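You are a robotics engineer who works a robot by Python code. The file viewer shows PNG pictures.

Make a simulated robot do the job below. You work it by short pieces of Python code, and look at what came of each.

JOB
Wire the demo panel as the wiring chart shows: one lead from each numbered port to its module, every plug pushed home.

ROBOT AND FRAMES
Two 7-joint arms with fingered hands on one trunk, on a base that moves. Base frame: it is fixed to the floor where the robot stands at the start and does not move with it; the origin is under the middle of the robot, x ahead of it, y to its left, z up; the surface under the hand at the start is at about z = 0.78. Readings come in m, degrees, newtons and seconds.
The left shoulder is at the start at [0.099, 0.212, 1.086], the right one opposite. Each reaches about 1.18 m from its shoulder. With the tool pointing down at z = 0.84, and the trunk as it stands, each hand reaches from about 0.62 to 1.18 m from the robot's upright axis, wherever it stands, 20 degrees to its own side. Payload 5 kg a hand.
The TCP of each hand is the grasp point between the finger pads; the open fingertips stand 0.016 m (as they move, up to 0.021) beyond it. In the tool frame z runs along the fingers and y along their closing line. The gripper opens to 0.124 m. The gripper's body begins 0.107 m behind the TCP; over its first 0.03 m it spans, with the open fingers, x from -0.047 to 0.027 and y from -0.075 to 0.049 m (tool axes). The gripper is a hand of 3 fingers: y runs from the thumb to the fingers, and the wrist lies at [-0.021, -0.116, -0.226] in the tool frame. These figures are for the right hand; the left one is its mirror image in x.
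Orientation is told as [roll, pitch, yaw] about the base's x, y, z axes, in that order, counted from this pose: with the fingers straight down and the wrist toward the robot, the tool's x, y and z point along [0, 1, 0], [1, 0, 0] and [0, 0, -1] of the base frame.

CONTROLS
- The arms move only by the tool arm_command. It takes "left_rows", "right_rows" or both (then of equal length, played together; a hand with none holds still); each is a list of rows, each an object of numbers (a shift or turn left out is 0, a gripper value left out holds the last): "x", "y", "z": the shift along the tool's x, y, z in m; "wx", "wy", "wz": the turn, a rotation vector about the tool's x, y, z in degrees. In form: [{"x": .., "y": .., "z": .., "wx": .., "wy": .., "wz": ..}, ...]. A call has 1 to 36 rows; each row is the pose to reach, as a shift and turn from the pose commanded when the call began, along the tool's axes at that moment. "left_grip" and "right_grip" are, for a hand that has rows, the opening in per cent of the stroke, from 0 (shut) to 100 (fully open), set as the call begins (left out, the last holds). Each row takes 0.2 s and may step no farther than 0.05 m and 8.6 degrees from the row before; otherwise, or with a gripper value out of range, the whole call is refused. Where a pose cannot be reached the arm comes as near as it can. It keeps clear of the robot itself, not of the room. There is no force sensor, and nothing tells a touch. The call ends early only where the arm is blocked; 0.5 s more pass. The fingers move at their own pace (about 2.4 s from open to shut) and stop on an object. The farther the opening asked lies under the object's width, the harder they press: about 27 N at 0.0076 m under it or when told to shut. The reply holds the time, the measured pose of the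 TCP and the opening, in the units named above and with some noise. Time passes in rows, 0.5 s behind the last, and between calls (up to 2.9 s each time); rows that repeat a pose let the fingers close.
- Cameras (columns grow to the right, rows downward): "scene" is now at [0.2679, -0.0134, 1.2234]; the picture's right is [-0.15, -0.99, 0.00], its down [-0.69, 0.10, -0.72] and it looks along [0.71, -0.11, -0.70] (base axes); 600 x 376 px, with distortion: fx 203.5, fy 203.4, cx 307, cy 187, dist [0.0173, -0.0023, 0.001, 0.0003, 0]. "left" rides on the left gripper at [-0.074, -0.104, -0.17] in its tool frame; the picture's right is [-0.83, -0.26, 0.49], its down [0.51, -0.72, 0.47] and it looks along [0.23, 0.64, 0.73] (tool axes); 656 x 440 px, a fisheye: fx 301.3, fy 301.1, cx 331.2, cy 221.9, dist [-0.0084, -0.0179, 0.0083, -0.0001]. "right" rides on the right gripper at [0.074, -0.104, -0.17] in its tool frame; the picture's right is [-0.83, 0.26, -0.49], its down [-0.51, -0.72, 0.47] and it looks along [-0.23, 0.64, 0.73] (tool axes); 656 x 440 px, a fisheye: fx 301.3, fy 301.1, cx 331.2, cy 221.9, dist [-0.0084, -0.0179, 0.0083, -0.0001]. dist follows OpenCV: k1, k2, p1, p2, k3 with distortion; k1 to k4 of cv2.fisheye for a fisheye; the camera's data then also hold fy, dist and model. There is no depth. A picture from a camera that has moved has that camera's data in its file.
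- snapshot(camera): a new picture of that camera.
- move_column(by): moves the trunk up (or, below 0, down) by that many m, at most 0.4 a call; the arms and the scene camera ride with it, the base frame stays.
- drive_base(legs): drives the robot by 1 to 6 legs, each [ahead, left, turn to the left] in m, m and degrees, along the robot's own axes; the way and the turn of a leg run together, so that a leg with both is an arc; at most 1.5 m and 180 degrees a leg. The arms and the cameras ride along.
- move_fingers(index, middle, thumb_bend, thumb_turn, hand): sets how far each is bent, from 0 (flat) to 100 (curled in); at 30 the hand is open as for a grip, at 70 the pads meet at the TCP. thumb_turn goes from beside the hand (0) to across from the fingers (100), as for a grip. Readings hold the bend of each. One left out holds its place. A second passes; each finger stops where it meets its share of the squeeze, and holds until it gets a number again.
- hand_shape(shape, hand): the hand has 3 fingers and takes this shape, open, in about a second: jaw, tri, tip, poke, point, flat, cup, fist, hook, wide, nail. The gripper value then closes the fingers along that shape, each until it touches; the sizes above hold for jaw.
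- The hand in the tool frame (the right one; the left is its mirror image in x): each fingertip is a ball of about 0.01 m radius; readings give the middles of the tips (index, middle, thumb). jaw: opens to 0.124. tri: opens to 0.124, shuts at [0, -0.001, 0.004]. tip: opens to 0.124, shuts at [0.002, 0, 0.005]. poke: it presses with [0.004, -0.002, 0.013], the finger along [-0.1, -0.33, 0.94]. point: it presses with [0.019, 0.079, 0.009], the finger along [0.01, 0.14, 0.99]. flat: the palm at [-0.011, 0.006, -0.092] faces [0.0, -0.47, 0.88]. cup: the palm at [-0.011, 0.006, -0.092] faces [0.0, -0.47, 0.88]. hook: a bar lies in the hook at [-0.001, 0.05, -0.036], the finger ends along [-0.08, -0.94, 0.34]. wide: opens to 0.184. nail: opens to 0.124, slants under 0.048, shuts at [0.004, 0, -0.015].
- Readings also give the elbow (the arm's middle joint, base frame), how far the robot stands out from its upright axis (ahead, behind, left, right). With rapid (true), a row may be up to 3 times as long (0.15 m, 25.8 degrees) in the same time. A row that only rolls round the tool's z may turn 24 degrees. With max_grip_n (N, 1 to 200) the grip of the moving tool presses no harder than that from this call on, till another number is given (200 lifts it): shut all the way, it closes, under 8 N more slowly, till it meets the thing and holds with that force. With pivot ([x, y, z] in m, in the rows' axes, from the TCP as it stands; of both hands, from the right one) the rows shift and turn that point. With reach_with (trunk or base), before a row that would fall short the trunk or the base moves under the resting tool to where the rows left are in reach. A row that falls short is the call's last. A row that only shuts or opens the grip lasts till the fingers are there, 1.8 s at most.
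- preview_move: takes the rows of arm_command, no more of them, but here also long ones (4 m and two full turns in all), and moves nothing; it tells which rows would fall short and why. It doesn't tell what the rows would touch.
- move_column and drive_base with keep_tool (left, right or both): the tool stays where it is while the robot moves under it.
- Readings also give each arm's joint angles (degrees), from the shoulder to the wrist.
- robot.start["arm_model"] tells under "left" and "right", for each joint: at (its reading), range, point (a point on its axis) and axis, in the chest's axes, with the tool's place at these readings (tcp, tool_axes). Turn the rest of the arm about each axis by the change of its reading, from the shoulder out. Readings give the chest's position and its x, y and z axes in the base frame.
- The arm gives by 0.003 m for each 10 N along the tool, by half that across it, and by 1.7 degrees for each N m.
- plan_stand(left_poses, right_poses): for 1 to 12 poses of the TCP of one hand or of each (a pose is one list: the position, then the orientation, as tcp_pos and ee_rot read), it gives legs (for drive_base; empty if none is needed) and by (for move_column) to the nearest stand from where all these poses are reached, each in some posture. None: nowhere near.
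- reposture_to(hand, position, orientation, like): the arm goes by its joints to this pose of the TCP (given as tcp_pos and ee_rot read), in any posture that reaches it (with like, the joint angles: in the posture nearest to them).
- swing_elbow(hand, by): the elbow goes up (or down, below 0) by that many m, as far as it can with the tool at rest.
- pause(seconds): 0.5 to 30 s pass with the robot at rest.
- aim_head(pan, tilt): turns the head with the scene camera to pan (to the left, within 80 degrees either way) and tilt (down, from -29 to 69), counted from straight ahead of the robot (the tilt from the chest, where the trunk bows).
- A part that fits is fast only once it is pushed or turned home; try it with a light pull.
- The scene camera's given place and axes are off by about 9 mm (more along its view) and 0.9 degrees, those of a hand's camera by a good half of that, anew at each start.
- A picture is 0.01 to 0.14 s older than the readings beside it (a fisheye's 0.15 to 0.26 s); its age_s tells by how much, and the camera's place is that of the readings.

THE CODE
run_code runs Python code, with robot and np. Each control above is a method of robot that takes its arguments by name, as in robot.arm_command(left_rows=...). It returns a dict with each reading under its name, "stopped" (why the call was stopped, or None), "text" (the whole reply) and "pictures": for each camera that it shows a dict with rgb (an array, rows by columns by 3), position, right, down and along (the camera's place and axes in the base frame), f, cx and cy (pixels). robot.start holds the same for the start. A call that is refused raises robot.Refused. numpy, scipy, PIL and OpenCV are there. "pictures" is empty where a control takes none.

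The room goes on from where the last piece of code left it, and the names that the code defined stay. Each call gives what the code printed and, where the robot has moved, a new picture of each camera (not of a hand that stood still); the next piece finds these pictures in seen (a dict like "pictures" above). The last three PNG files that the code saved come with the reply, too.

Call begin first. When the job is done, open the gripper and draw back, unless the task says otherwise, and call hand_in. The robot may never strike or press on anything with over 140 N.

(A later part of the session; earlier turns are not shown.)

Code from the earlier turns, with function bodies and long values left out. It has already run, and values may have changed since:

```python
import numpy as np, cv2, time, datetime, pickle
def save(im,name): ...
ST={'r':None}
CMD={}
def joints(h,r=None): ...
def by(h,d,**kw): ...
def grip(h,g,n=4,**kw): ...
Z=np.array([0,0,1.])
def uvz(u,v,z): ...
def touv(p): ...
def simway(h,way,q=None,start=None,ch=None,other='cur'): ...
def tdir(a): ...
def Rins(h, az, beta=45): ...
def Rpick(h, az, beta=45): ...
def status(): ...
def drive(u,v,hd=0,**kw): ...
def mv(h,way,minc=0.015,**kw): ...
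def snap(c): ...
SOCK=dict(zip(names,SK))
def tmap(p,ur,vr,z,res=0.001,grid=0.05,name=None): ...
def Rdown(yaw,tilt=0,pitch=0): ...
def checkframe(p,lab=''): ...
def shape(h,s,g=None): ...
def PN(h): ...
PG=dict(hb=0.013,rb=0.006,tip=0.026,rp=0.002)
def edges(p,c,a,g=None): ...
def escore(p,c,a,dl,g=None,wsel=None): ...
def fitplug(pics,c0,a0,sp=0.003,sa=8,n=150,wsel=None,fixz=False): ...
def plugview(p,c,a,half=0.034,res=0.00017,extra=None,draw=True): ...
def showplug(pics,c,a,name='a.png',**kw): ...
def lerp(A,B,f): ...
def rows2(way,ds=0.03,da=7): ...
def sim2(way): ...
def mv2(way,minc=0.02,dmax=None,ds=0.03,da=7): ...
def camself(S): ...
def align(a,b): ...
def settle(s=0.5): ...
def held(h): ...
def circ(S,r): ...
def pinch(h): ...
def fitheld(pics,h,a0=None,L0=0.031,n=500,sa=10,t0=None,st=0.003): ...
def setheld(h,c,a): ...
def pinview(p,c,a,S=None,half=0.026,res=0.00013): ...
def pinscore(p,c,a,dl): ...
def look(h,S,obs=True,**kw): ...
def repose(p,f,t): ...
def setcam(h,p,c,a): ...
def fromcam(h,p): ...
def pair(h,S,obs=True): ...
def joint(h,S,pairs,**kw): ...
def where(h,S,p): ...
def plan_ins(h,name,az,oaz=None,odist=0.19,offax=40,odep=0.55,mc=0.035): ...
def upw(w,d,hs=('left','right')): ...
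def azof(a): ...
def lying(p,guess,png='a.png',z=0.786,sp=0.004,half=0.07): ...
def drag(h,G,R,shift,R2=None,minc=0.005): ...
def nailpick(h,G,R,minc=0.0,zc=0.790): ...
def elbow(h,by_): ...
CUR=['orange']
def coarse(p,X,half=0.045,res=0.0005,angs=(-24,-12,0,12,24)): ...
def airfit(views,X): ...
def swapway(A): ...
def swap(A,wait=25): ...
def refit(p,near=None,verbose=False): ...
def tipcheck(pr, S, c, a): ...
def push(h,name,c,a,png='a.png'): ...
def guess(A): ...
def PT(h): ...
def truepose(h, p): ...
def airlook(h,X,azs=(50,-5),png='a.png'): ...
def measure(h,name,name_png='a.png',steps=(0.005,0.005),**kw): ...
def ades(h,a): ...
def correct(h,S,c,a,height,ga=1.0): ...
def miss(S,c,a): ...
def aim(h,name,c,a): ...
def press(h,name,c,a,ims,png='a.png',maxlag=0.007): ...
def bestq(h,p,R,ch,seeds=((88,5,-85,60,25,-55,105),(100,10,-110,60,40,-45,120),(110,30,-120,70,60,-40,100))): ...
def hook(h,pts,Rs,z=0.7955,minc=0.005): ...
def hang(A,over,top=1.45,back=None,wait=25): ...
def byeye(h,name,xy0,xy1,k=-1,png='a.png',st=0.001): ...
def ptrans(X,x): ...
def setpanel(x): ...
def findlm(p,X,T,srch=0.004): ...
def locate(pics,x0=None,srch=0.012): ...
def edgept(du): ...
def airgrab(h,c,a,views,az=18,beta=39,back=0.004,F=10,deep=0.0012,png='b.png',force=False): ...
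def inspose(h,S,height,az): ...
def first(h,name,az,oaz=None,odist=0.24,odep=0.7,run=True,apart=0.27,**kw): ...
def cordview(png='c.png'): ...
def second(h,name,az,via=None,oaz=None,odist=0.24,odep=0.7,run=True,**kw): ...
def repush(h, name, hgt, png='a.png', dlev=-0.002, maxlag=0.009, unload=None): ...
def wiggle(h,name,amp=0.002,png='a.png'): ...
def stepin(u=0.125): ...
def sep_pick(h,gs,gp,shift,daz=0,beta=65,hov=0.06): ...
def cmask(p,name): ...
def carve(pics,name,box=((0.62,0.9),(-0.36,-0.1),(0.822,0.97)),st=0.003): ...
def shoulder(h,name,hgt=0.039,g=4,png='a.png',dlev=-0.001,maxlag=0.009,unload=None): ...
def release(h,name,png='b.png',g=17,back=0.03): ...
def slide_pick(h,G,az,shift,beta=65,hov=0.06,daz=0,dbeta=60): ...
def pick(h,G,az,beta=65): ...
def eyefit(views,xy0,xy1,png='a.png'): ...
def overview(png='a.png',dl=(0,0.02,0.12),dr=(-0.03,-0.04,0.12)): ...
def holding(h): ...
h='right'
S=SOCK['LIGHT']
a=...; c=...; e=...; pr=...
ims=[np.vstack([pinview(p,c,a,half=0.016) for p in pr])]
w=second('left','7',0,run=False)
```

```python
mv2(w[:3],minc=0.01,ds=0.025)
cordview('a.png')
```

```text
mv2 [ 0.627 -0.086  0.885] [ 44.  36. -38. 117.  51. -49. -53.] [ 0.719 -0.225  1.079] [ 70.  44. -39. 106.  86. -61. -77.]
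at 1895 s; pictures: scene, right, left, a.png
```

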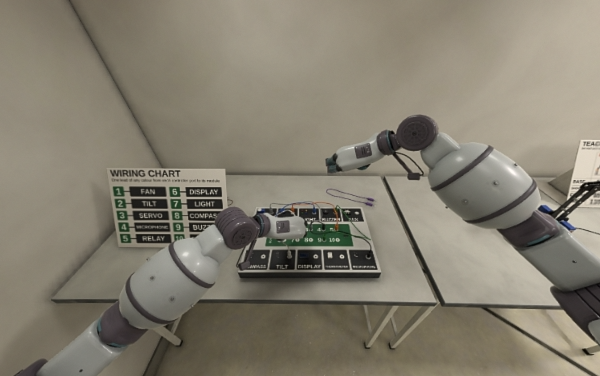

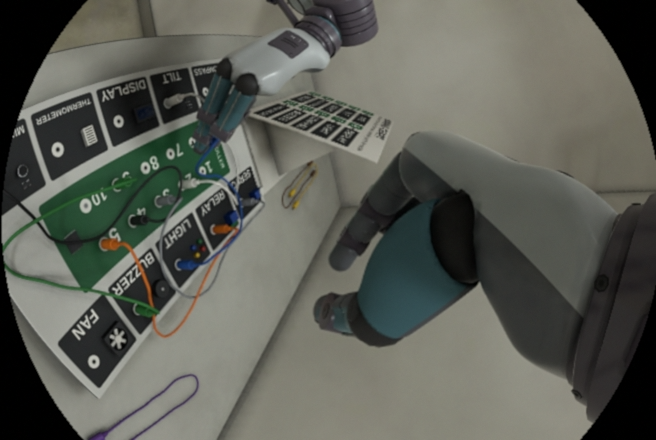

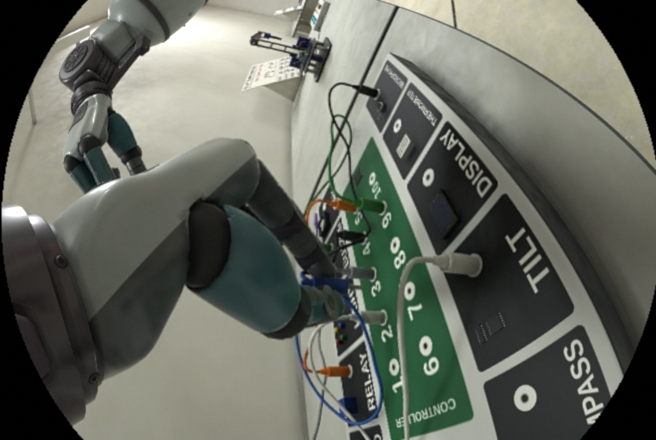

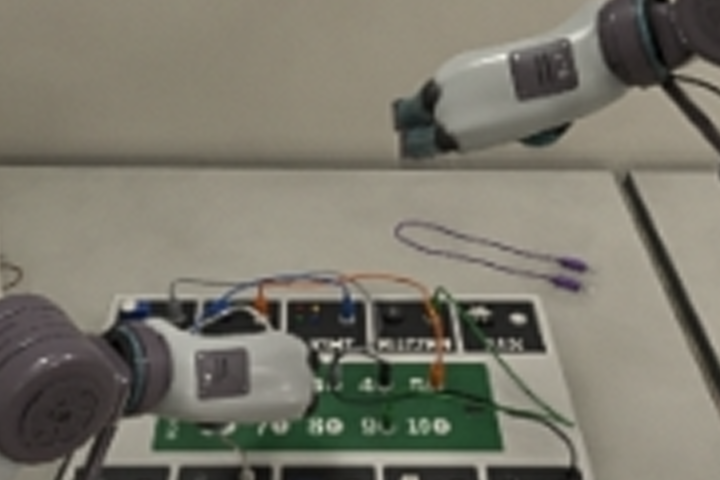

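```python
mv2(w[3:],minc=0.01,ds=0.025)
c,a=measure('left','7')
```

```text
mv2 [ 0.627 -0.086  0.885] [ 44.  36. -38. 117.  51. -49. -53.] [ 0.721 -0.143  0.965] [ 51.  36. -38. 106.  75. -29. -61.]
pin [-3.5  2.5 19.6] axis [-0.043  0.005 -0.999] s 2.0 [-0.3 -0.1 -0.3 -0.   0.4] a_tool [-0.65 -0.17  0.74]
[[-0.0035, 0.0102, 0.0057], [0.0002, -0.0165, 0.0038]] 0.0032
at 1900 s; pictures: scene, right, left, a.png
```

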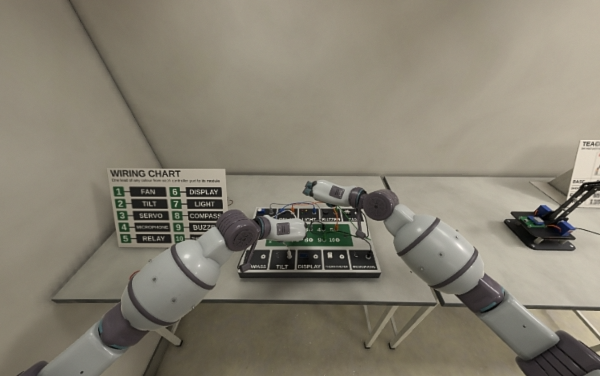

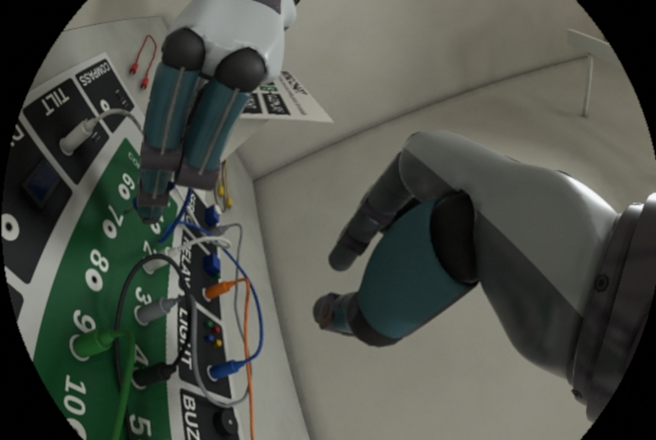

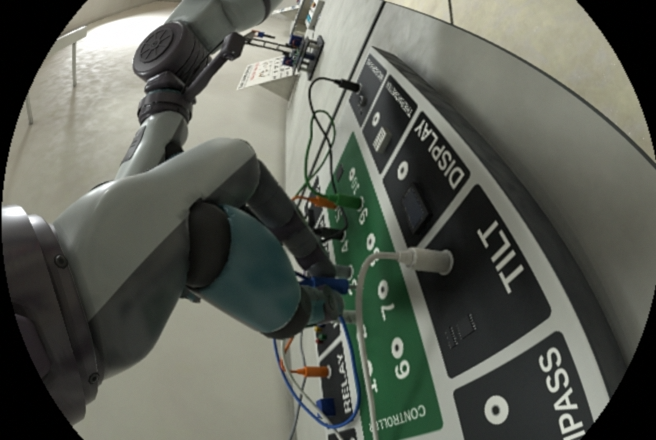

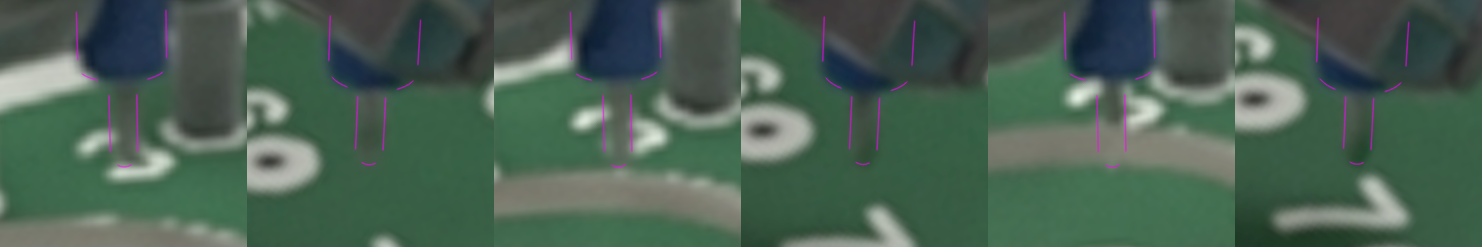

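```python
push('left','7',c,a)
```

```text
tip [-0.1 -0.   0.6] seen [(-0.4, 0.55), (-0.3, 0.22)] fix [ 0.2 -0.5] axis [-0.    0.01 -1.  ]
[([-0.0, -0.2, -4.1], 0.3, 0.0002), ([-0.0, -0.1, -8.6], 0.7, 0.0002), ([-0.7, -0.6, -11.4], 3.0, 0.0036), ([-0.7, -0.8, -14.7], 3.7, 0.0036), ([-1.0, -0.7, -16.2], 5.1, 0.0036), ([-1.2, -0.7, -16.7], 6.7, 0.0043), ([-1.2, -0.8, -17.5], 7.9, 0.0043)] 0.002
at 1913 s; pictures: scene, left, a.png
```

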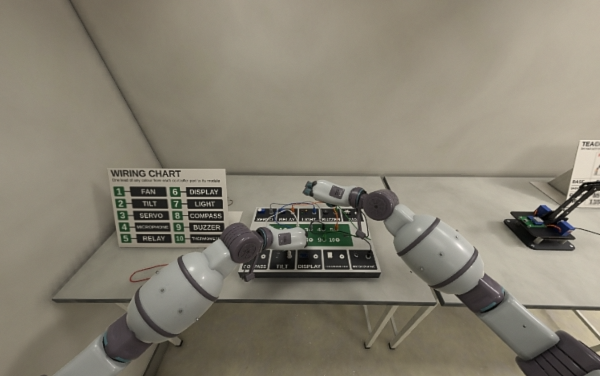

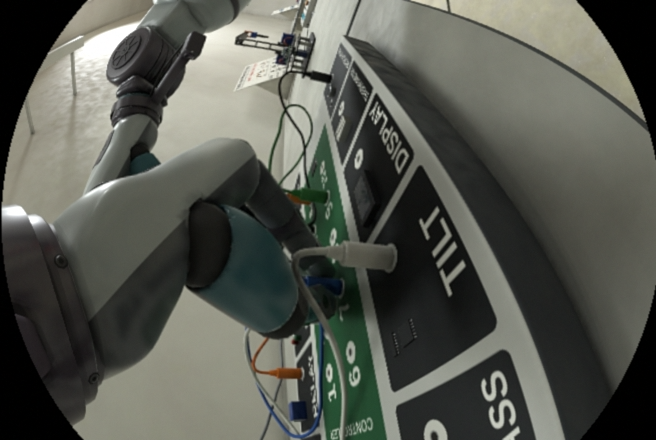

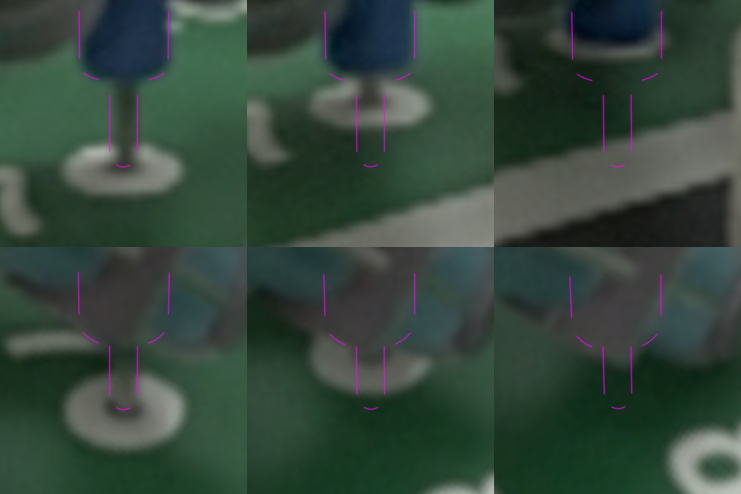

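```python
release('left','7',back=0.02)
```

```text
seat 7 [ 0.1 -0.2 12.7] [-0.011 -0.003 -1.   ] 4.0
at 1918 s; pictures: scene, left, b.png
```

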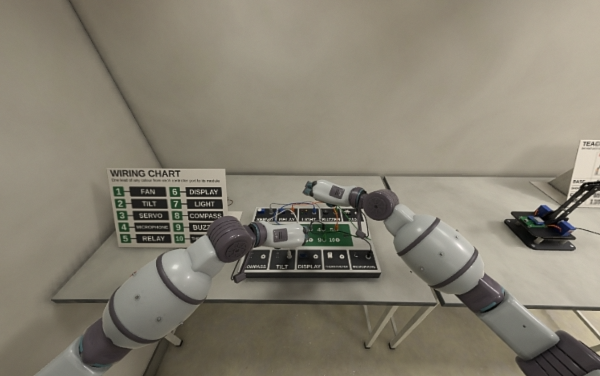

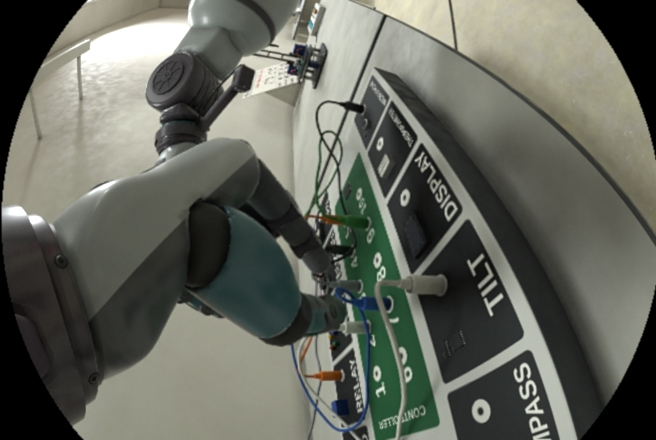

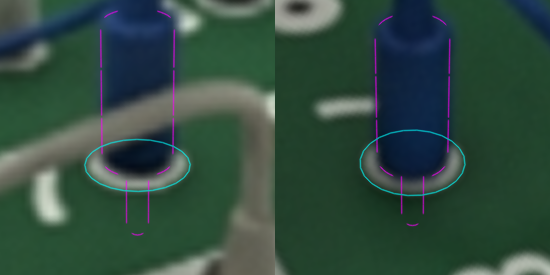

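```python
overview('a.png',dl=(-0.01,0.0,0.12))
tmap(refit(snap('left')),(0.48,0.85),(-0.4,0.12),0.82,0.0006,grid=0,name='b.png')
```

```text
mv2 [0.601 0.029 1.201] [ 68.  49. -24. 125.  86. -74. -62.] [ 0.719 -0.25   1.098] [ 79.  43. -43. 102.  87. -73. -65.]
at 1922 s; pictures: scene, right, left, a.png, b.png
```

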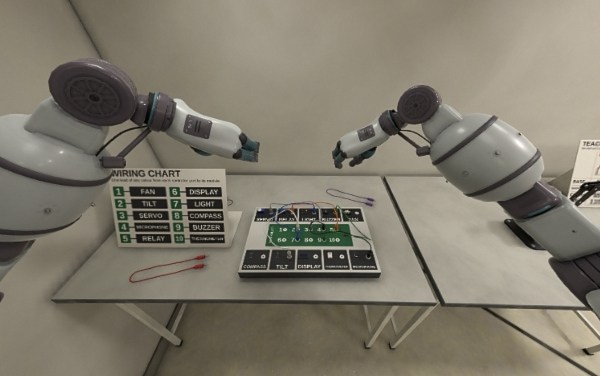

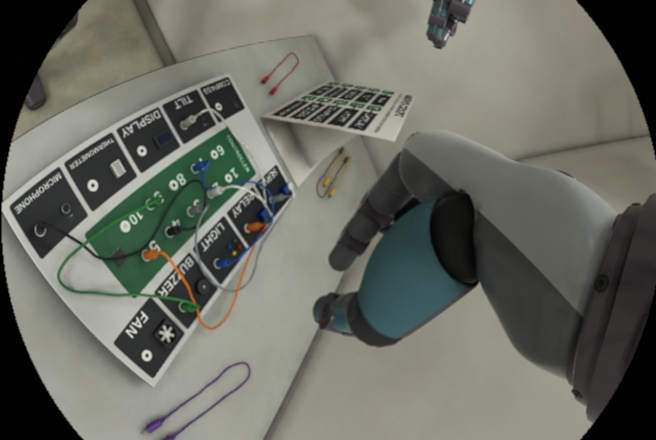

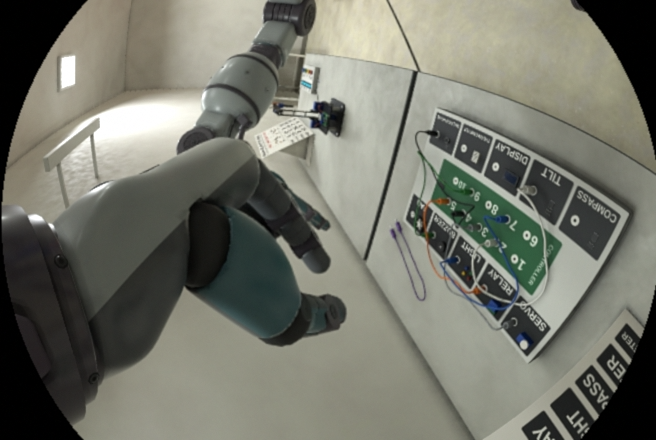

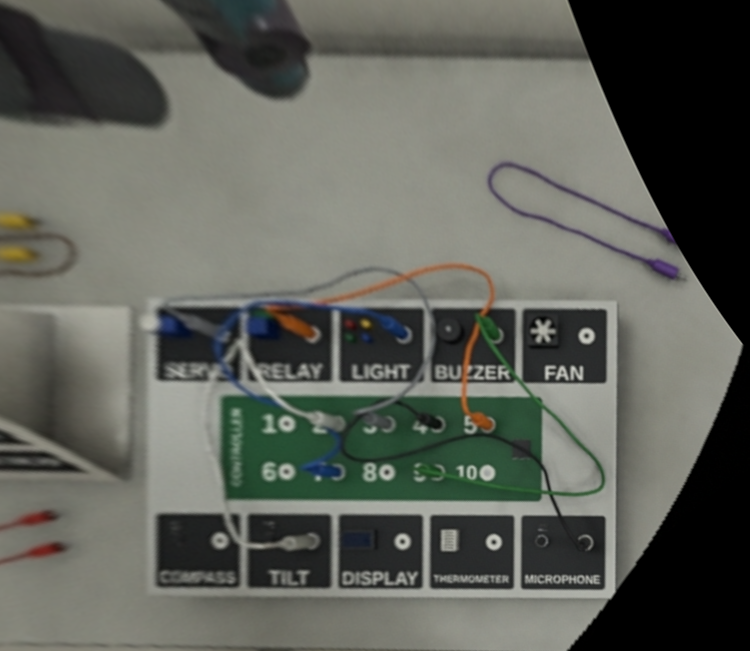

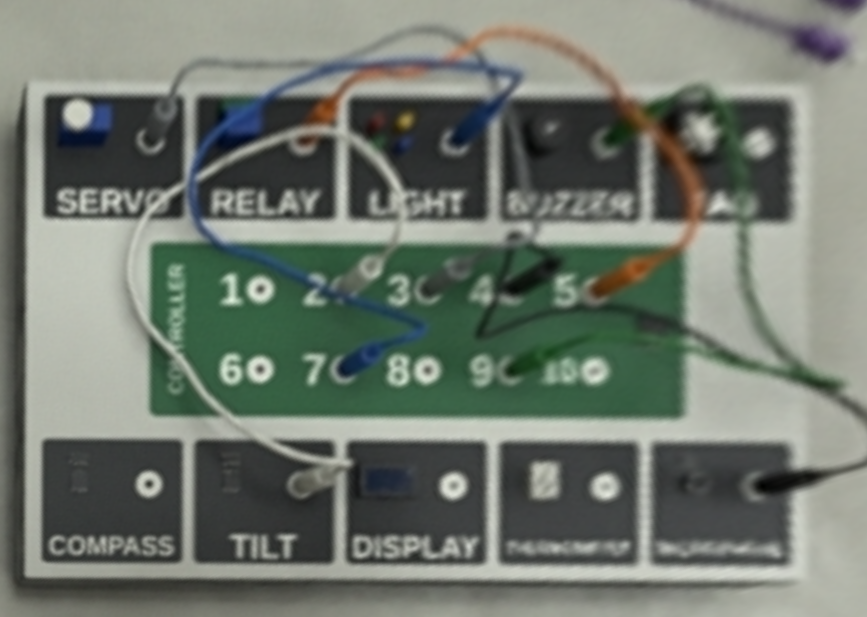

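```python
CUR[0]='purple'
q=joints('right')
for over in ((0.88,-0.36),(0.90,0.03)):
  for (az,b) in ((10,35),(30,45),(50,55),(70,60)):
    way=[(uvz(over[0],over[1],1.02),Rdown(10)),(uvz(over[0]-0.02,over[1],1.20),Rdown(55)),(uvz(over[0]-0.04,over[1],1.40),Rins('right',az*0.6,b)),(uvz(0.73,-0.11,1.45),Rins('right',az,b))]
    print(over,az,b,simway('right',way,other=None))
```

```text
(0.88, -0.36) 10 35 {'clear': -0.012, 'what': 'camself:cam', 'ikerr': np.float64(0.0), 'jm': 22, 'q': array([110.,  21., -39.,  86.,  84., -91., -51.])}
(0.88, -0.36) 30 45 {'clear': -0.008, 'what': 'camself:cam', 'ikerr': np.float64(0.0), 'jm': 23, 'q': array([106.,  21., -34.,  85.,  94., -90., -74.])}
(0.88, -0.36) 50 55 {'clear': -0.002, 'what': 'camself:cam', 'ikerr': np.float64(0.0), 'jm': 22, 'q': array([102.,  19., -29.,  79., 105., -93., -96.])}
(0.88, -0.36) 70 60 {'clear': -0.003, 'what': 'camself:cam', 'ikerr': np.float64(0.0), 'jm': 10, 'q': array([ 104.,   14.,  -25.,   65.,  115., -105., -114.])}
(0.9, 0.03) 10 35 {'clear': 0.005, 'what': 'camself:cam', 'ikerr': np.float64(0.0), 'jm': 19, 'q': array([107.,  17., -33.,  86.,  79., -96., -51.])}
(0.9, 0.03) 30 45 {'clear': -0.011, 'what': 'camself:cam', 'ikerr': np.float64(0.0), 'jm': 22, 'q': array([104.,  18., -29.,  85.,  90., -93., -73.])}
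(0.9, 0.03) 50 55 {'clear': -0.005, 'what': 'camself:cam', 'ikerr': np.float64(0.0), 'jm': 19, 'q': array([101.,  17., -25.,  79., 102., -96., -96.])}
(0.9, 0.03) 70 60 {'clear': 0.009, 'what': 'camself:cam', 'ikerr': np.float64(0.0), 'jm': 7, 'q': array([ 103.,   12.,  -21.,   65.,  112., -108., -113.])}
at 1922 s; pictures: none, as the robot has not moved
```

```python
for over in ((0.88,-0.36),(0.90,0.03)):
  for (yaw,t,pt) in ((0,-25,30),(0,-25,45),(-20,-25,40),(0,-10,45),(20,-20,45)):
    Rh=Rdown(yaw,t,pt)
    way=[(uvz(over[0],over[1],1.02),Rdown(0,10,0)),(uvz(over[0],over[1],1.20),Rdown(yaw/2,t/2,pt/2)),(uvz(over[0],over[1],1.40),Rh),(uvz(0.73,-0.11,1.45),Rh)]
    print(over,yaw,t,pt,simway('right',way,other=None),touv(Rh@np.array([.906,0,.423])).round(2))
```

```text
(0.88, -0.36) 0 -25 30 {'clear': 0.031, 'what': 'camself:cam', 'ikerr': np.float64(0.0444), 'jm': 1, 'q': array([ 140.,  -19., -146.,    3.,  128., -114.,    9.])} [-0.21  0.67 -0.71]
(0.88, -0.36) 0 -25 45 {'clear': 0.031, 'what': 'camself:cam', 'ikerr': np.float64(0.0778), 'jm': 1, 'q': array([ 150.,  -11., -146.,   31.,  139., -114.,   22.])} [-0.3   0.69 -0.65]
(0.88, -0.36) -20 -25 40 {'clear': 0.031, 'what': 'camself:cam', 'ikerr': np.float64(0.094), 'jm': 1, 'q': array([ 152.,   -9., -146.,   34.,  143., -114.,   41.])} [-0.02  0.74 -0.68]
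(0.88, -0.36) 0 -10 45 {'clear': 0.031, 'what': 'camself:cam', 'ikerr': np.float64(0.0771), 'jm': 1, 'q': array([ 148.,   -9., -146.,   25.,  151., -114.,   21.])} [-0.3   0.84 -0.45]
(0.88, -0.36) 20 -20 45 {'clear': 0.031, 'what': 'camself:cam', 'ikerr': np.float64(0.0493), 'jm': 1, 'q': array([ 149.,  -11., -138.,   27.,  133., -113.,    4.])} [-0.54  0.6  -0.59]
(0.9, 0.03) 0 -25 30 {'clear': 0.032, 'what': 'camself:cam', 'ikerr': np.float64(0.136), 'jm': 1, 'q': array([ 150.,   -2., -119.,   44.,  112., -109.,   31.])} [-0.21  0.67 -0.71]
(0.9, 0.03) 0 -25 45 {'clear': 0.032, 'what': 'camself:cam', 'ikerr': np.float64(0.1625), 'jm': 1, 'q': array([ 150.,  -11., -146.,   31.,  139., -114.,   22.])} [-0.3   0.69 -0.65]
(0.9, 0.03) -20 -25 40 {'clear': 0.032, 'what': 'camself:cam', 'ikerr': np.float64(0.1655), 'jm': 1, 'q': array([ 152.,   -9., -146.,   34.,  143., -114.,   41.])} [-0.02  0.74 -0.68]
(0.9, 0.03) 0 -10 45 {'clear': 0.032, 'what': 'camself:cam', 'ikerr': np.float64(0.1548), 'jm': 1, 'q': array([ 148.,   -9., -146.,   25.,  151., -114.,   21.])} [-0.3   0.84 -0.45]
(0.9, 0.03) 20 -20 45 {'clear': 0.032, 'what': 'camself:cam', 'ikerr': np.float64(0.1516), 'jm': 1, 'q': array([ 150.,  -12., -145.,   27.,  139., -111.,    2.])} [-0.54  0.6  -0.59]
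at 1922 s; pictures: none, as the robot has not moved
```

```python
for over in ((0.88,-0.36),(0.90,0.03)):
  for (yaw,t,pt) in ((0,-25,-30),(0,-25,-50),(30,-25,-40),(45,-35,-30),(60,-40,-20)):
    Rh=Rdown(yaw,t,pt)
    way=[(uvz(over[0],over[1],1.02),Rdown(0,10,0)),(uvz(over[0],over[1],1.20),Rdown(yaw/2,t/2,pt/2)),(uvz(over[0],over[1],1.40),Rh),(uvz(0.73,-0.11,1.45),Rh)]
    print(over,yaw,t,pt,simway('right',way,other=None),touv(Rh@np.array([.906,0,.423])).round(2))
```

```text
(0.88, -0.36) 0 -25 -30 {'clear': 0.031, 'what': 'camself:cam', 'ikerr': np.float64(0.0), 'jm': 6, 'q': array([ 113.,   16.,  -54.,  103.,   22., -109.,   32.])} [ 0.21  0.67 -0.71]
(0.88, -0.36) 0 -25 -50 {'clear': 0.031, 'what': 'camself:cam', 'ikerr': np.float64(0.0), 'jm': 20, 'q': array([104.,  21., -53., 114.,   8., -95.,  31.])} [ 0.32  0.71 -0.63]
(0.88, -0.36) 30 -25 -40 {'clear': 0.031, 'what': 'camself:cam', 'ikerr': np.float64(0.0), 'jm': 32, 'q': array([102.,  28., -44., 112.,  39., -76.,  16.])} [-0.11  0.73 -0.68]
(0.88, -0.36) 45 -35 -30 {'clear': 0.031, 'what': 'camself:cam', 'ikerr': np.float64(0.0), 'jm': 36, 'q': array([106.,  29., -46., 108.,  52., -75.,  -1.])} [-0.23  0.53 -0.82]
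(0.88, -0.36) 60 -40 -20 {'clear': 0.031, 'what': 'camself:cam', 'ikerr': np.float64(0.0), 'jm': 39, 'q': array([108.,  28., -46., 103.,  62., -76., -16.])} [-0.31  0.34 -0.89]
(0.9, 0.03) 0 -25 -30 {'clear': 0.032, 'what': 'camself:cam', 'ikerr': np.float64(0.0), 'jm': 5, 'q': array([ 111.,   15.,  -53.,  103.,   20., -110.,   31.])} [ 0.21  0.67 -0.71]
(0.9, 0.03) 0 -25 -50 {'clear': 0.032, 'what': 'camself:cam', 'ikerr': np.float64(0.0), 'jm': 20, 'q': array([106.,  22., -56., 114.,  10., -95.,  34.])} [ 0.32  0.71 -0.63]
(0.9, 0.03) 30 -25 -40 {'clear': 0.032, 'what': 'camself:cam', 'ikerr': np.float64(0.0), 'jm': 23, 'q': array([103.,  28., -45., 112.,  39., -76.,  17.])} [-0.11  0.73 -0.68]
(0.9, 0.03) 45 -35 -30 {'clear': 0.032, 'what': 'camself:cam', 'ikerr': np.float64(0.0), 'jm': 23, 'q': array([105.,  28., -45., 108.,  51., -76.,  -2.])} [-0.23  0.53 -0.82]
(0.9, 0.03) 60 -40 -20 {'clear': 0.032, 'what': 'camself:cam', 'ikerr': np.float64(0.0), 'jm': 23, 'q': array([106.,  27., -43., 103.,  60., -78., -17.])} [-0.31  0.34 -0.89]
at 1922 s; pictures: none, as the robot has not moved
```

```python
G=uvz(0.87,-0.424,0.786)
way=[(uvz(0.80,-0.40,1.08),Rdown(20)),(G+0.11*Z-0.05*tdir(70),Rpick('right',70,70))]
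print(simway('right',way+[(G,Rpick('right',70,68))]))
mv('right',way,quiet=True,minc=0.01); print(touv(ST['r']['right_elbow']).round(3)); status()
settle(); A=snap('right')
(Ga,aza),(Gb,azb)=lying(A,[(0.886,-0.43,-110),(0.851,-0.418,-110)],png='b.png',sp=0.004,half=0.08)
```

```text
{'clear': 0.03, 'what': 'camself:cam', 'ikerr': np.float64(0.0), 'jm': 37, 'q': array([ 62.,  35., -38.,  70.,  39., -49.,  47.])}
[ 0.285 -0.627  1.043]
left [0.601 0.029 1.201] [ 68.1  49.3 -23.6 125.2  86.  -73.7 -62.3] {'camself': (0.027, 'cam')}
right [ 0.853 -0.472  0.896] [ 64.3  41.4 -34.9  79.6  43.2 -59.8  46.1] {'camself': (0.11, 'cam')}
plug [ 0.885  -0.4323  0.786 ] -112.7 4.5
plug [ 0.8519 -0.4175  0.786 ] -112.3 4.3
at 1927 s; pictures: scene, right, b.png
```

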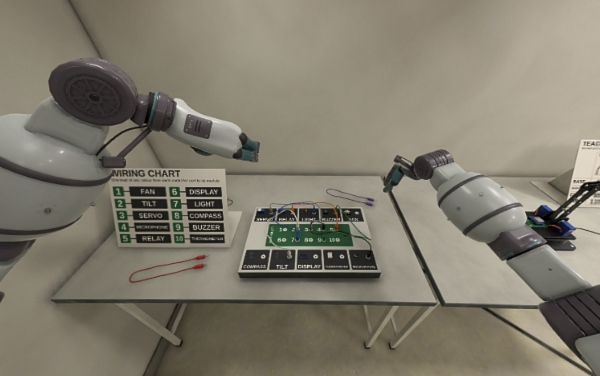

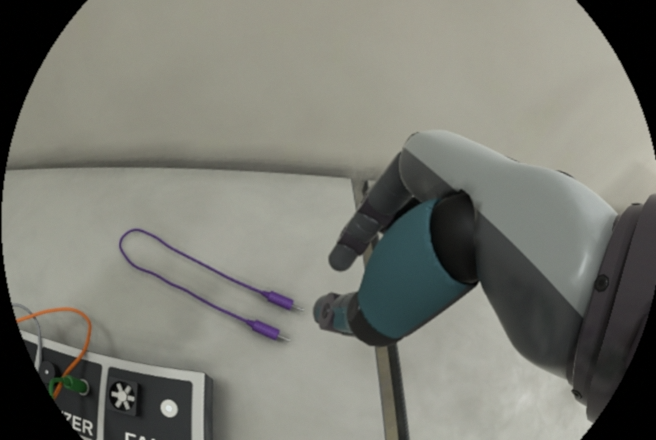

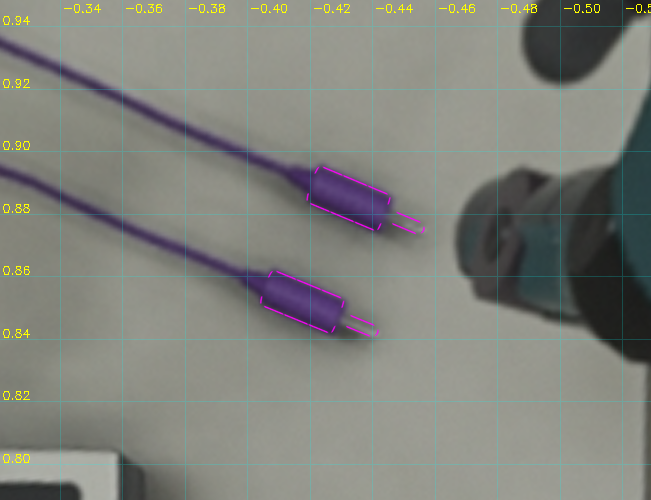

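```python
def slide_pick(h,G,az,shift,beta=65,hov=0.06,daz=0,dbeta=60,rev=False):
    r=180 if rev else 0
    drag(h,G,Rpick(h,az+r+daz,dbeta),shift)
    G2=G+shift
    mv(h,(G2+0.09*Z-hov*tdir(az+r),Rpick(h,az+r+daz,beta)),quiet=True,minc=0.005); settle()
    g=touv(G2); (G3,az3),=lying(snap(h),[(g[0],g[1],az)],png='a.png',sp=0.004,half=0.06)
    return G3,az3+r
G3,az3=slide_pick('right',Ga,aza,0.046*tdir(-12),beta=68,dbeta=64,rev=True)
assert np.linalg.norm(G3-Gb)>0.068
pick('right',G3,az3,beta=68)
```

```text
drag w 0.0084 z 0.7978
plug [ 0.929  -0.4436  0.786 ] -106.5 3.8
tips [[0.9484, -0.4487, 0.7907], [0.9077, -0.4404, 0.7922]]
pick w 0.0067 0.0048 [[0.0062, 0.0112, -0.0138], [0.0026, -0.0169, -0.0158]]
at 1949 s; pictures: scene, right, a.png, b.png
```

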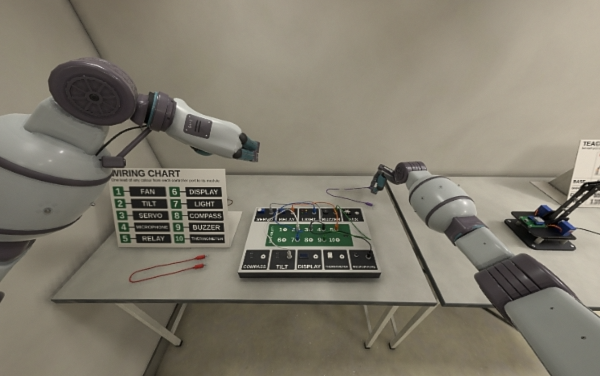

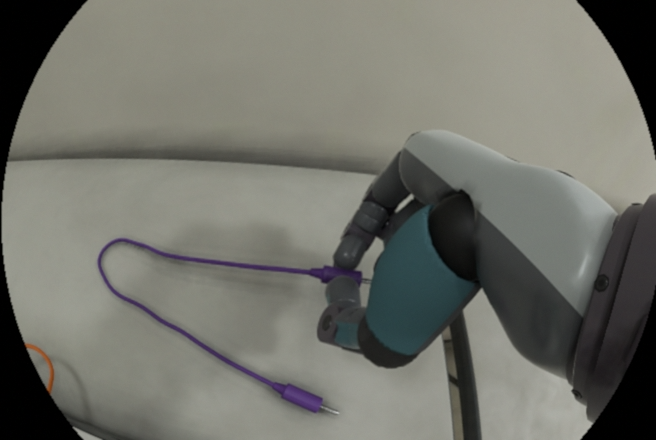

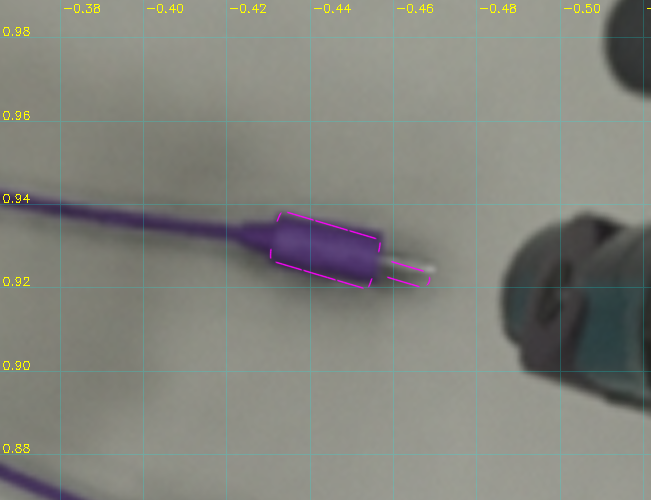

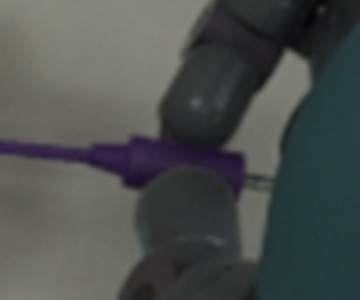

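```python
RHR=Rdown(45,-35,-30)
def hang_rev(over,top=1.46,back=None,wait=25):
    A,B='right','left'
    mv(A,(uvz(over[0]+0.02,over[1],1.02),Rdown(5,10,0)),ds=0.02,quiet=True,minc=0.01)
    if back is not None: drive(back,-0.116,0,keep_tool=A)
    mv(B,(uvz(0.56,0.04,1.10),Rins(B,-30,45)),quiet=True); shape(B,'tip',35)
    mv(A,[(uvz(over[0],over[1],1.20),Rdown(22,-17,-15)),(uvz(over[0],over[1],1.45),RHR)],ds=0.02,quiet=True); settle(1.0)
    p=uvz(0.73,-0.145,top); mv(A,(p,RHR),ds=np.linalg.norm(p-CMD[A][0])/19.99,quiet=True); settle(wait)
    holding(A)
    return pinch(A)+uvz(-0.008,0.017,-0.465)
X=hang_rev((0.88,-0.42))
c,a,views=airlook('left',X)
```

```text
hang [ 0.7168 -0.133   1.0077] [-0.002  0.003 -1.   ] 7.15 coarse [1.5, 1.5] [array([-0.6,  0.2]), array([0.6, 0.1])] moved [ 8. -5.  6.]
at 1997 s; pictures: scene, right, left, a.png
```

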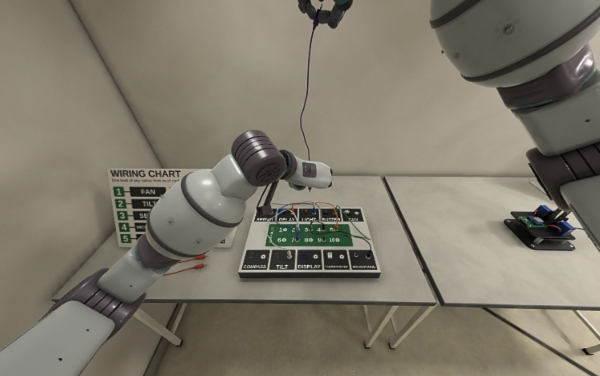

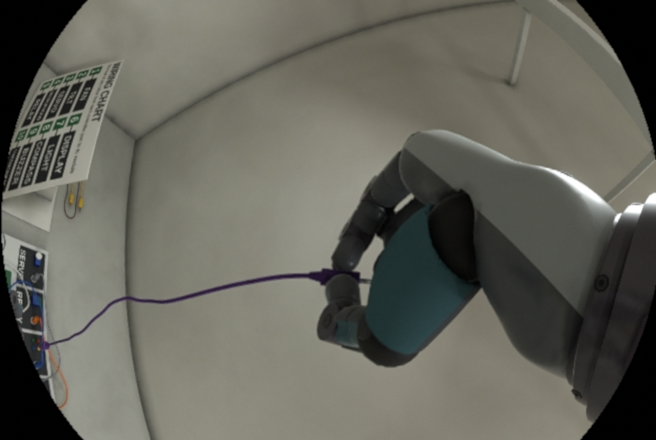

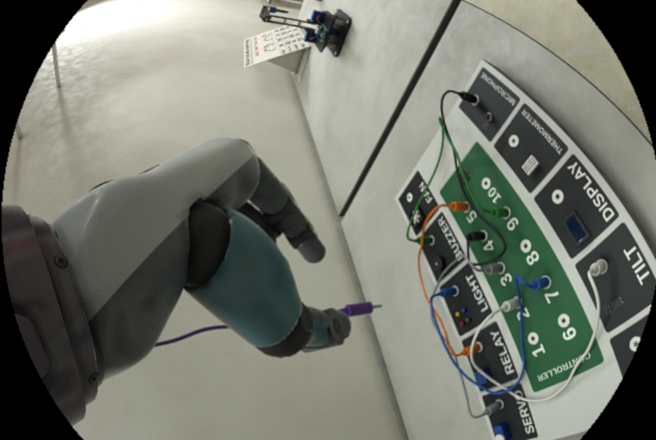

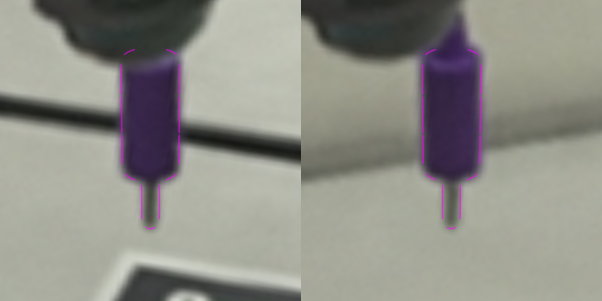

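```python
airgrab('left',c,a,views); holding('left')
def swapway_rev():
    A,B='right','left'
    return [{B:(uvz(0.72,-0.10,1.08),Rins(B,-45,48))},
     {B:(uvz(0.72,-0.02,1.10),Rins(B,-60,50)),A:(uvz(0.74,-0.28,1.33),Rdown(35,-15,-20))},
     {B:(uvz(0.72,-0.02,1.15),Rins(B,-65,52)),A:(uvz(0.72,-0.36,1.20),Rdown(25,10,-5))},
     {B:(uvz(0.72,-0.02,1.22),Rins(B,-70,55)),A:(uvz(0.72,-0.36,1.13),Rpick(A,105,50))},
     {B:(uvz(0.74,-0.11,1.41),Rins(B,-70,60)),A:(uvz(0.72,-0.21,1.06),Rpick(A,105,35))},
     {A:(uvz(0.72,-0.16,1.035),Rpick(A,105,30))}]
print(sim2(swapway_rev()))
```

```text
Traceback (most recent call last):
  File "code177", line 1, in <module>
    airgrab('left',c,a,views); holding('left')
    ~~~~~~~^^^^^^^^^^^^^^^^^^
Halt: plug not where expected [ 1.3  1.4 -0.6] beta 39
at 2004 s; pictures: scene, left, b.png
```

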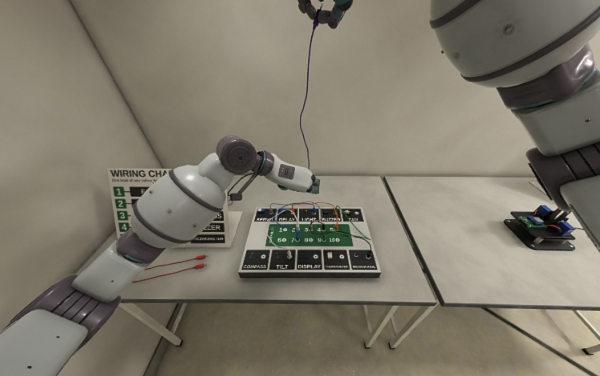

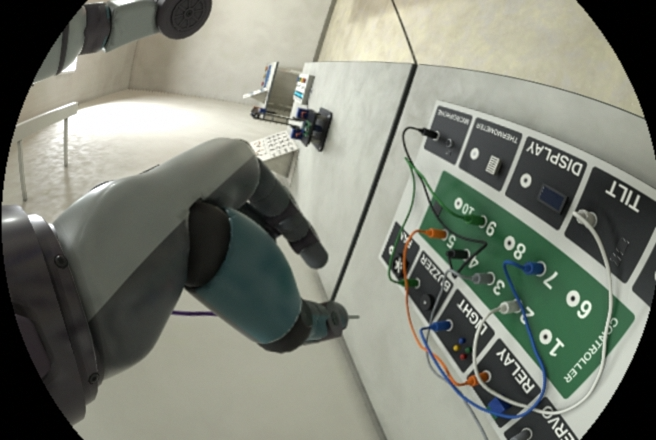

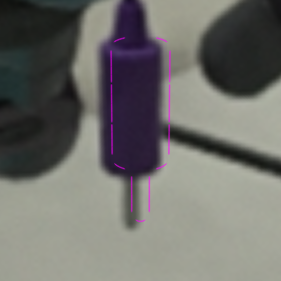

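```python
settle(15)
c,a,views=airlook('left',c+0.004*Z)
airgrab('left',c,a,views); holding('left')
def swapway_rev():
    A,B='right','left'
    return [{B:(uvz(0.72,-0.10,1.08),Rins(B,-45,48))},
     {B:(uvz(0.72,-0.02,1.10),Rins(B,-60,50)),A:(uvz(0.74,-0.28,1.33),Rdown(35,-15,-20))},
     {B:(uvz(0.72,-0.02,1.15),Rins(B,-65,52)),A:(uvz(0.72,-0.36,1.20),Rdown(25,10,-5))},
     {B:(uvz(0.72,-0.02,1.22),Rins(B,-70,55)),A:(uvz(0.72,-0.36,1.13),Rpick(A,105,50))},
     {B:(uvz(0.74,-0.11,1.41),Rins(B,-70,60)),A:(uvz(0.72,-0.21,1.06),Rpick(A,105,35))},
     {A:(uvz(0.72,-0.16,1.035),Rpick(A,105,30))}]
print(sim2(swapway_rev()))
```

```text
hang [ 0.7154 -0.1288  1.0081] [ 0.006  0.    -1.   ] 7.4 coarse [1.8, 1.7] [array([-0.3,  0.1]), array([0.3, 0. ])] moved [-1.  4. -4.]
grab left beta 39 seen off [0.2 0.  0.3] err [-0.3 -0.4 -0.1] [[-0.002, 0.0134, 0.0047], [-0.0002, -0.0137, 0.003]]
{'clear': 0.023, 'what': 'left camself:cam row 30', 'ikerr': 0.0002, 'jm': {'left': 13, 'right': 34}, 'dmax': 0.432, 'ql': [102.0, 20.0, -33.0, 67.0, 120.0, -101.0, -119.0], 'qr': [59.0, 34.0, -31.0, 95.0, 86.0, -55.0, 31.0]}
at 2031 s; pictures: scene, left, a.png, b.png
```

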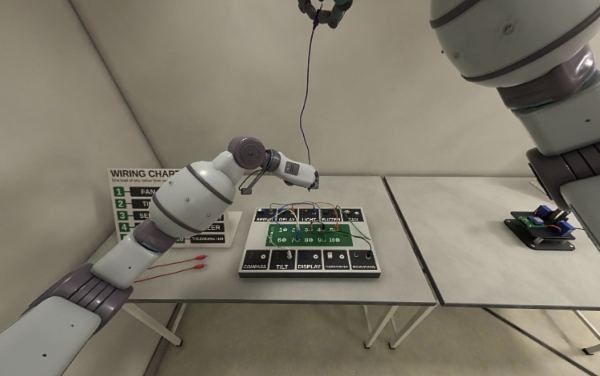

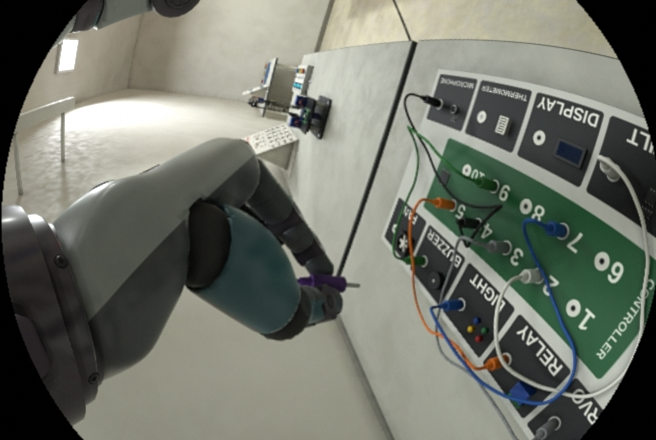

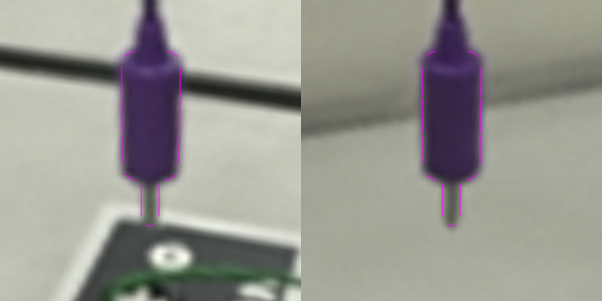

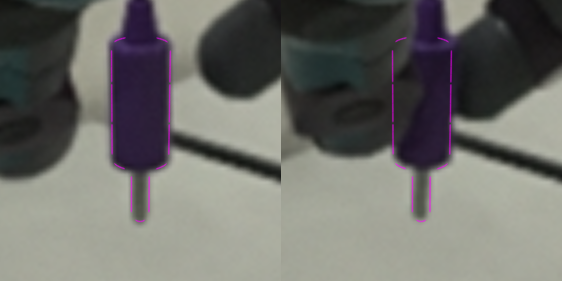

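```python
mv2(swapway_rev(),minc=0.012,dmax=0.44); holding('left'); holding('right')
```

```text
mv2 [ 0.739 -0.112  1.41 ] [ 102.   19.  -32.   67.  120. -101. -118.] [ 0.722 -0.16   1.032] [ 60.  34. -32.  95.  87. -55.  31.]
at 2038 s; pictures: scene, right, left
```

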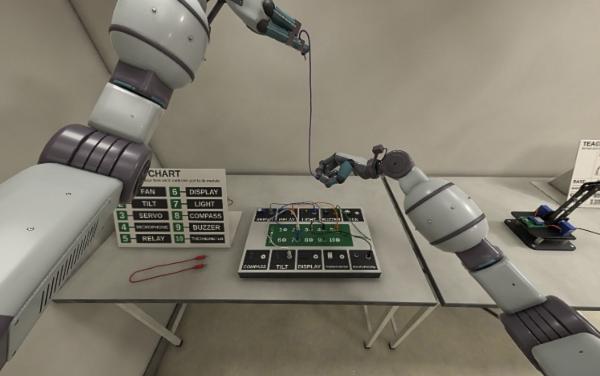

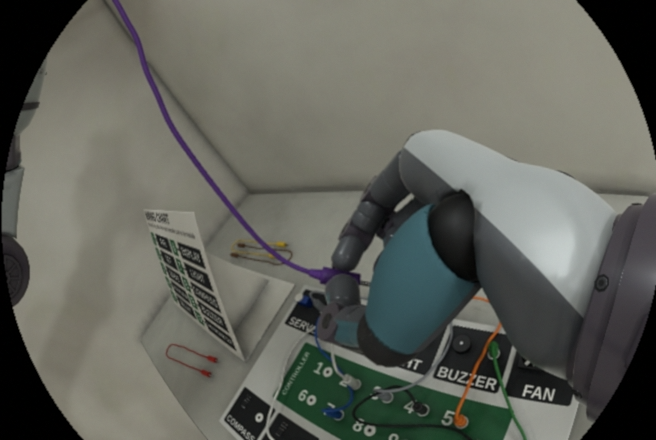

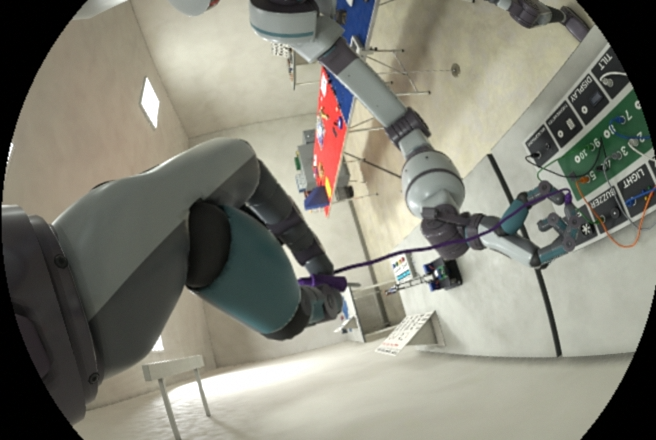

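```python
def swap_rev_end(wait=28):
    A,B='right','left'
    grip(A,35,n=4,max_grip_n=200,quiet=True)
    by(A,uvz(0,-0.08,0.03),ds=0.015,quiet=True)
    shape(A,'tip',35)
    mv(A,[(uvz(0.70,-0.27,1.10),Rdown(60,0,0)),(uvz(0.66,-0.20,1.06),Rins(A,40,50))],quiet=True,minc=0.005); settle(wait)
    return guess(A)
X=swap_rev_end()
c,a,views=airlook('right',X)
```

```text
guess [ 0.72  -0.129  1.018] [ 0.723 -0.129  1.022] -0.1
hang [ 0.7296 -0.135   1.0292] [ 0.01   0.019 -1.   ] 5.12 coarse [1.1, 1.1] [array([-0.8, -0.3]), array([ 0.8, -0.1])] moved [ 9. -6. 11.]
at 2084 s; pictures: scene, right, a.png
```

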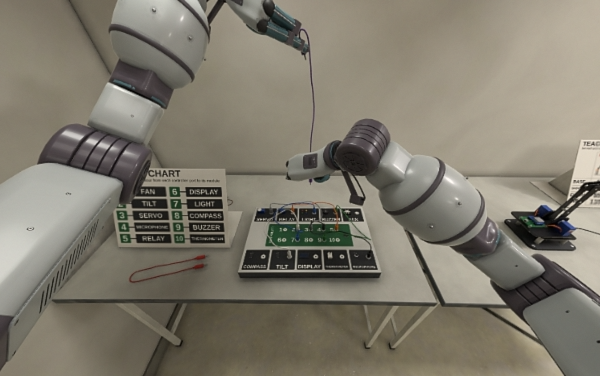

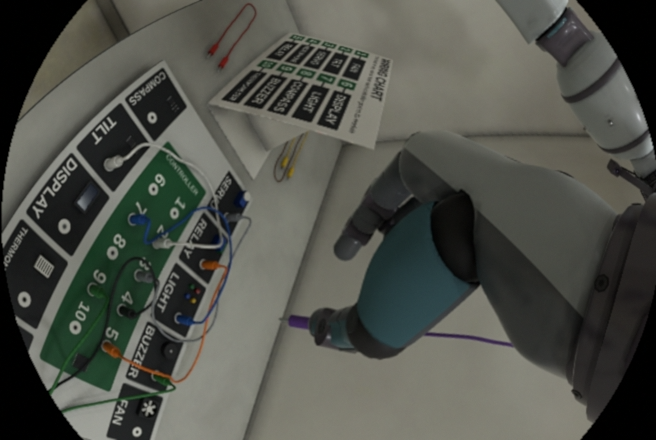

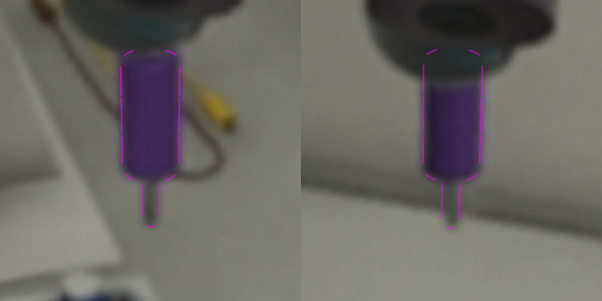

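```python
airgrab('right',c,a,views,az=18); holding('right')
w=first('right','FAN',20,run=False)
for x in w: print({k:touv(v[0]).round(3).tolist() for k,v in x.items()})
mv2(w[:3],dmax=0.42,minc=0.008)
cordview('a.png')
```

```text
grab right beta 39 seen off [-1.   1.4  1.4] err [ 0.2 -0.1  0.1] [[0.0033, 0.0121, 0.0047], [-0.0003, -0.0152, 0.0034]]
ins [  61.   42.  -36.   81.  103.  -65. -111.] 0.0 {'table': (0.104, 'cam'), 'panel': (0.061, 'thumbb'), 'camself': (0.049, 'cam')}
view left cost 0.014 dist 0.257 dir [ 0.52 -0.61 -0.59] incam [ 0.71 -0.03  0.71] clear 0.034 [ 62.  14. -46.  94.  34. -26. -50.]
obs tcp [ 0.808 -0.29   1.025]
{'clear': 0.018, 'what': 'left camself:cam row 3', 'ikerr': 0.0002, 'jm': {'left': 16, 'right': 27}, 'dmax': 0.348, 'ql': [60.0, 12.0, -43.0, 94.0, 36.0, -28.0, -55.0], 'qr': [60.0, 41.0, -35.0, 81.0, 102.0, -65.0, -111.0]}
{'left': [0.72, 0.02, 1.22], 'right': [0.72, -0.24, 1.08]}
{'left': [0.836, -0.153, 1.08], 'right': [0.836, -0.473, 1.06]}
{'right': [0.763, -0.336, 0.996], 'left': [0.808, -0.24, 1.115]}
{'right': [0.763, -0.336, 0.886], 'left': [0.808, -0.29, 1.025]}
mv2 [ 0.808 -0.239  1.116] [ 64.  16. -39. 100.  41. -36. -54.] [ 0.763 -0.335  0.995] [  66.   44.  -34.   86.  103.  -69. -101.]
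at 2101 s; pictures: scene, right, left, b.png, a.png
```

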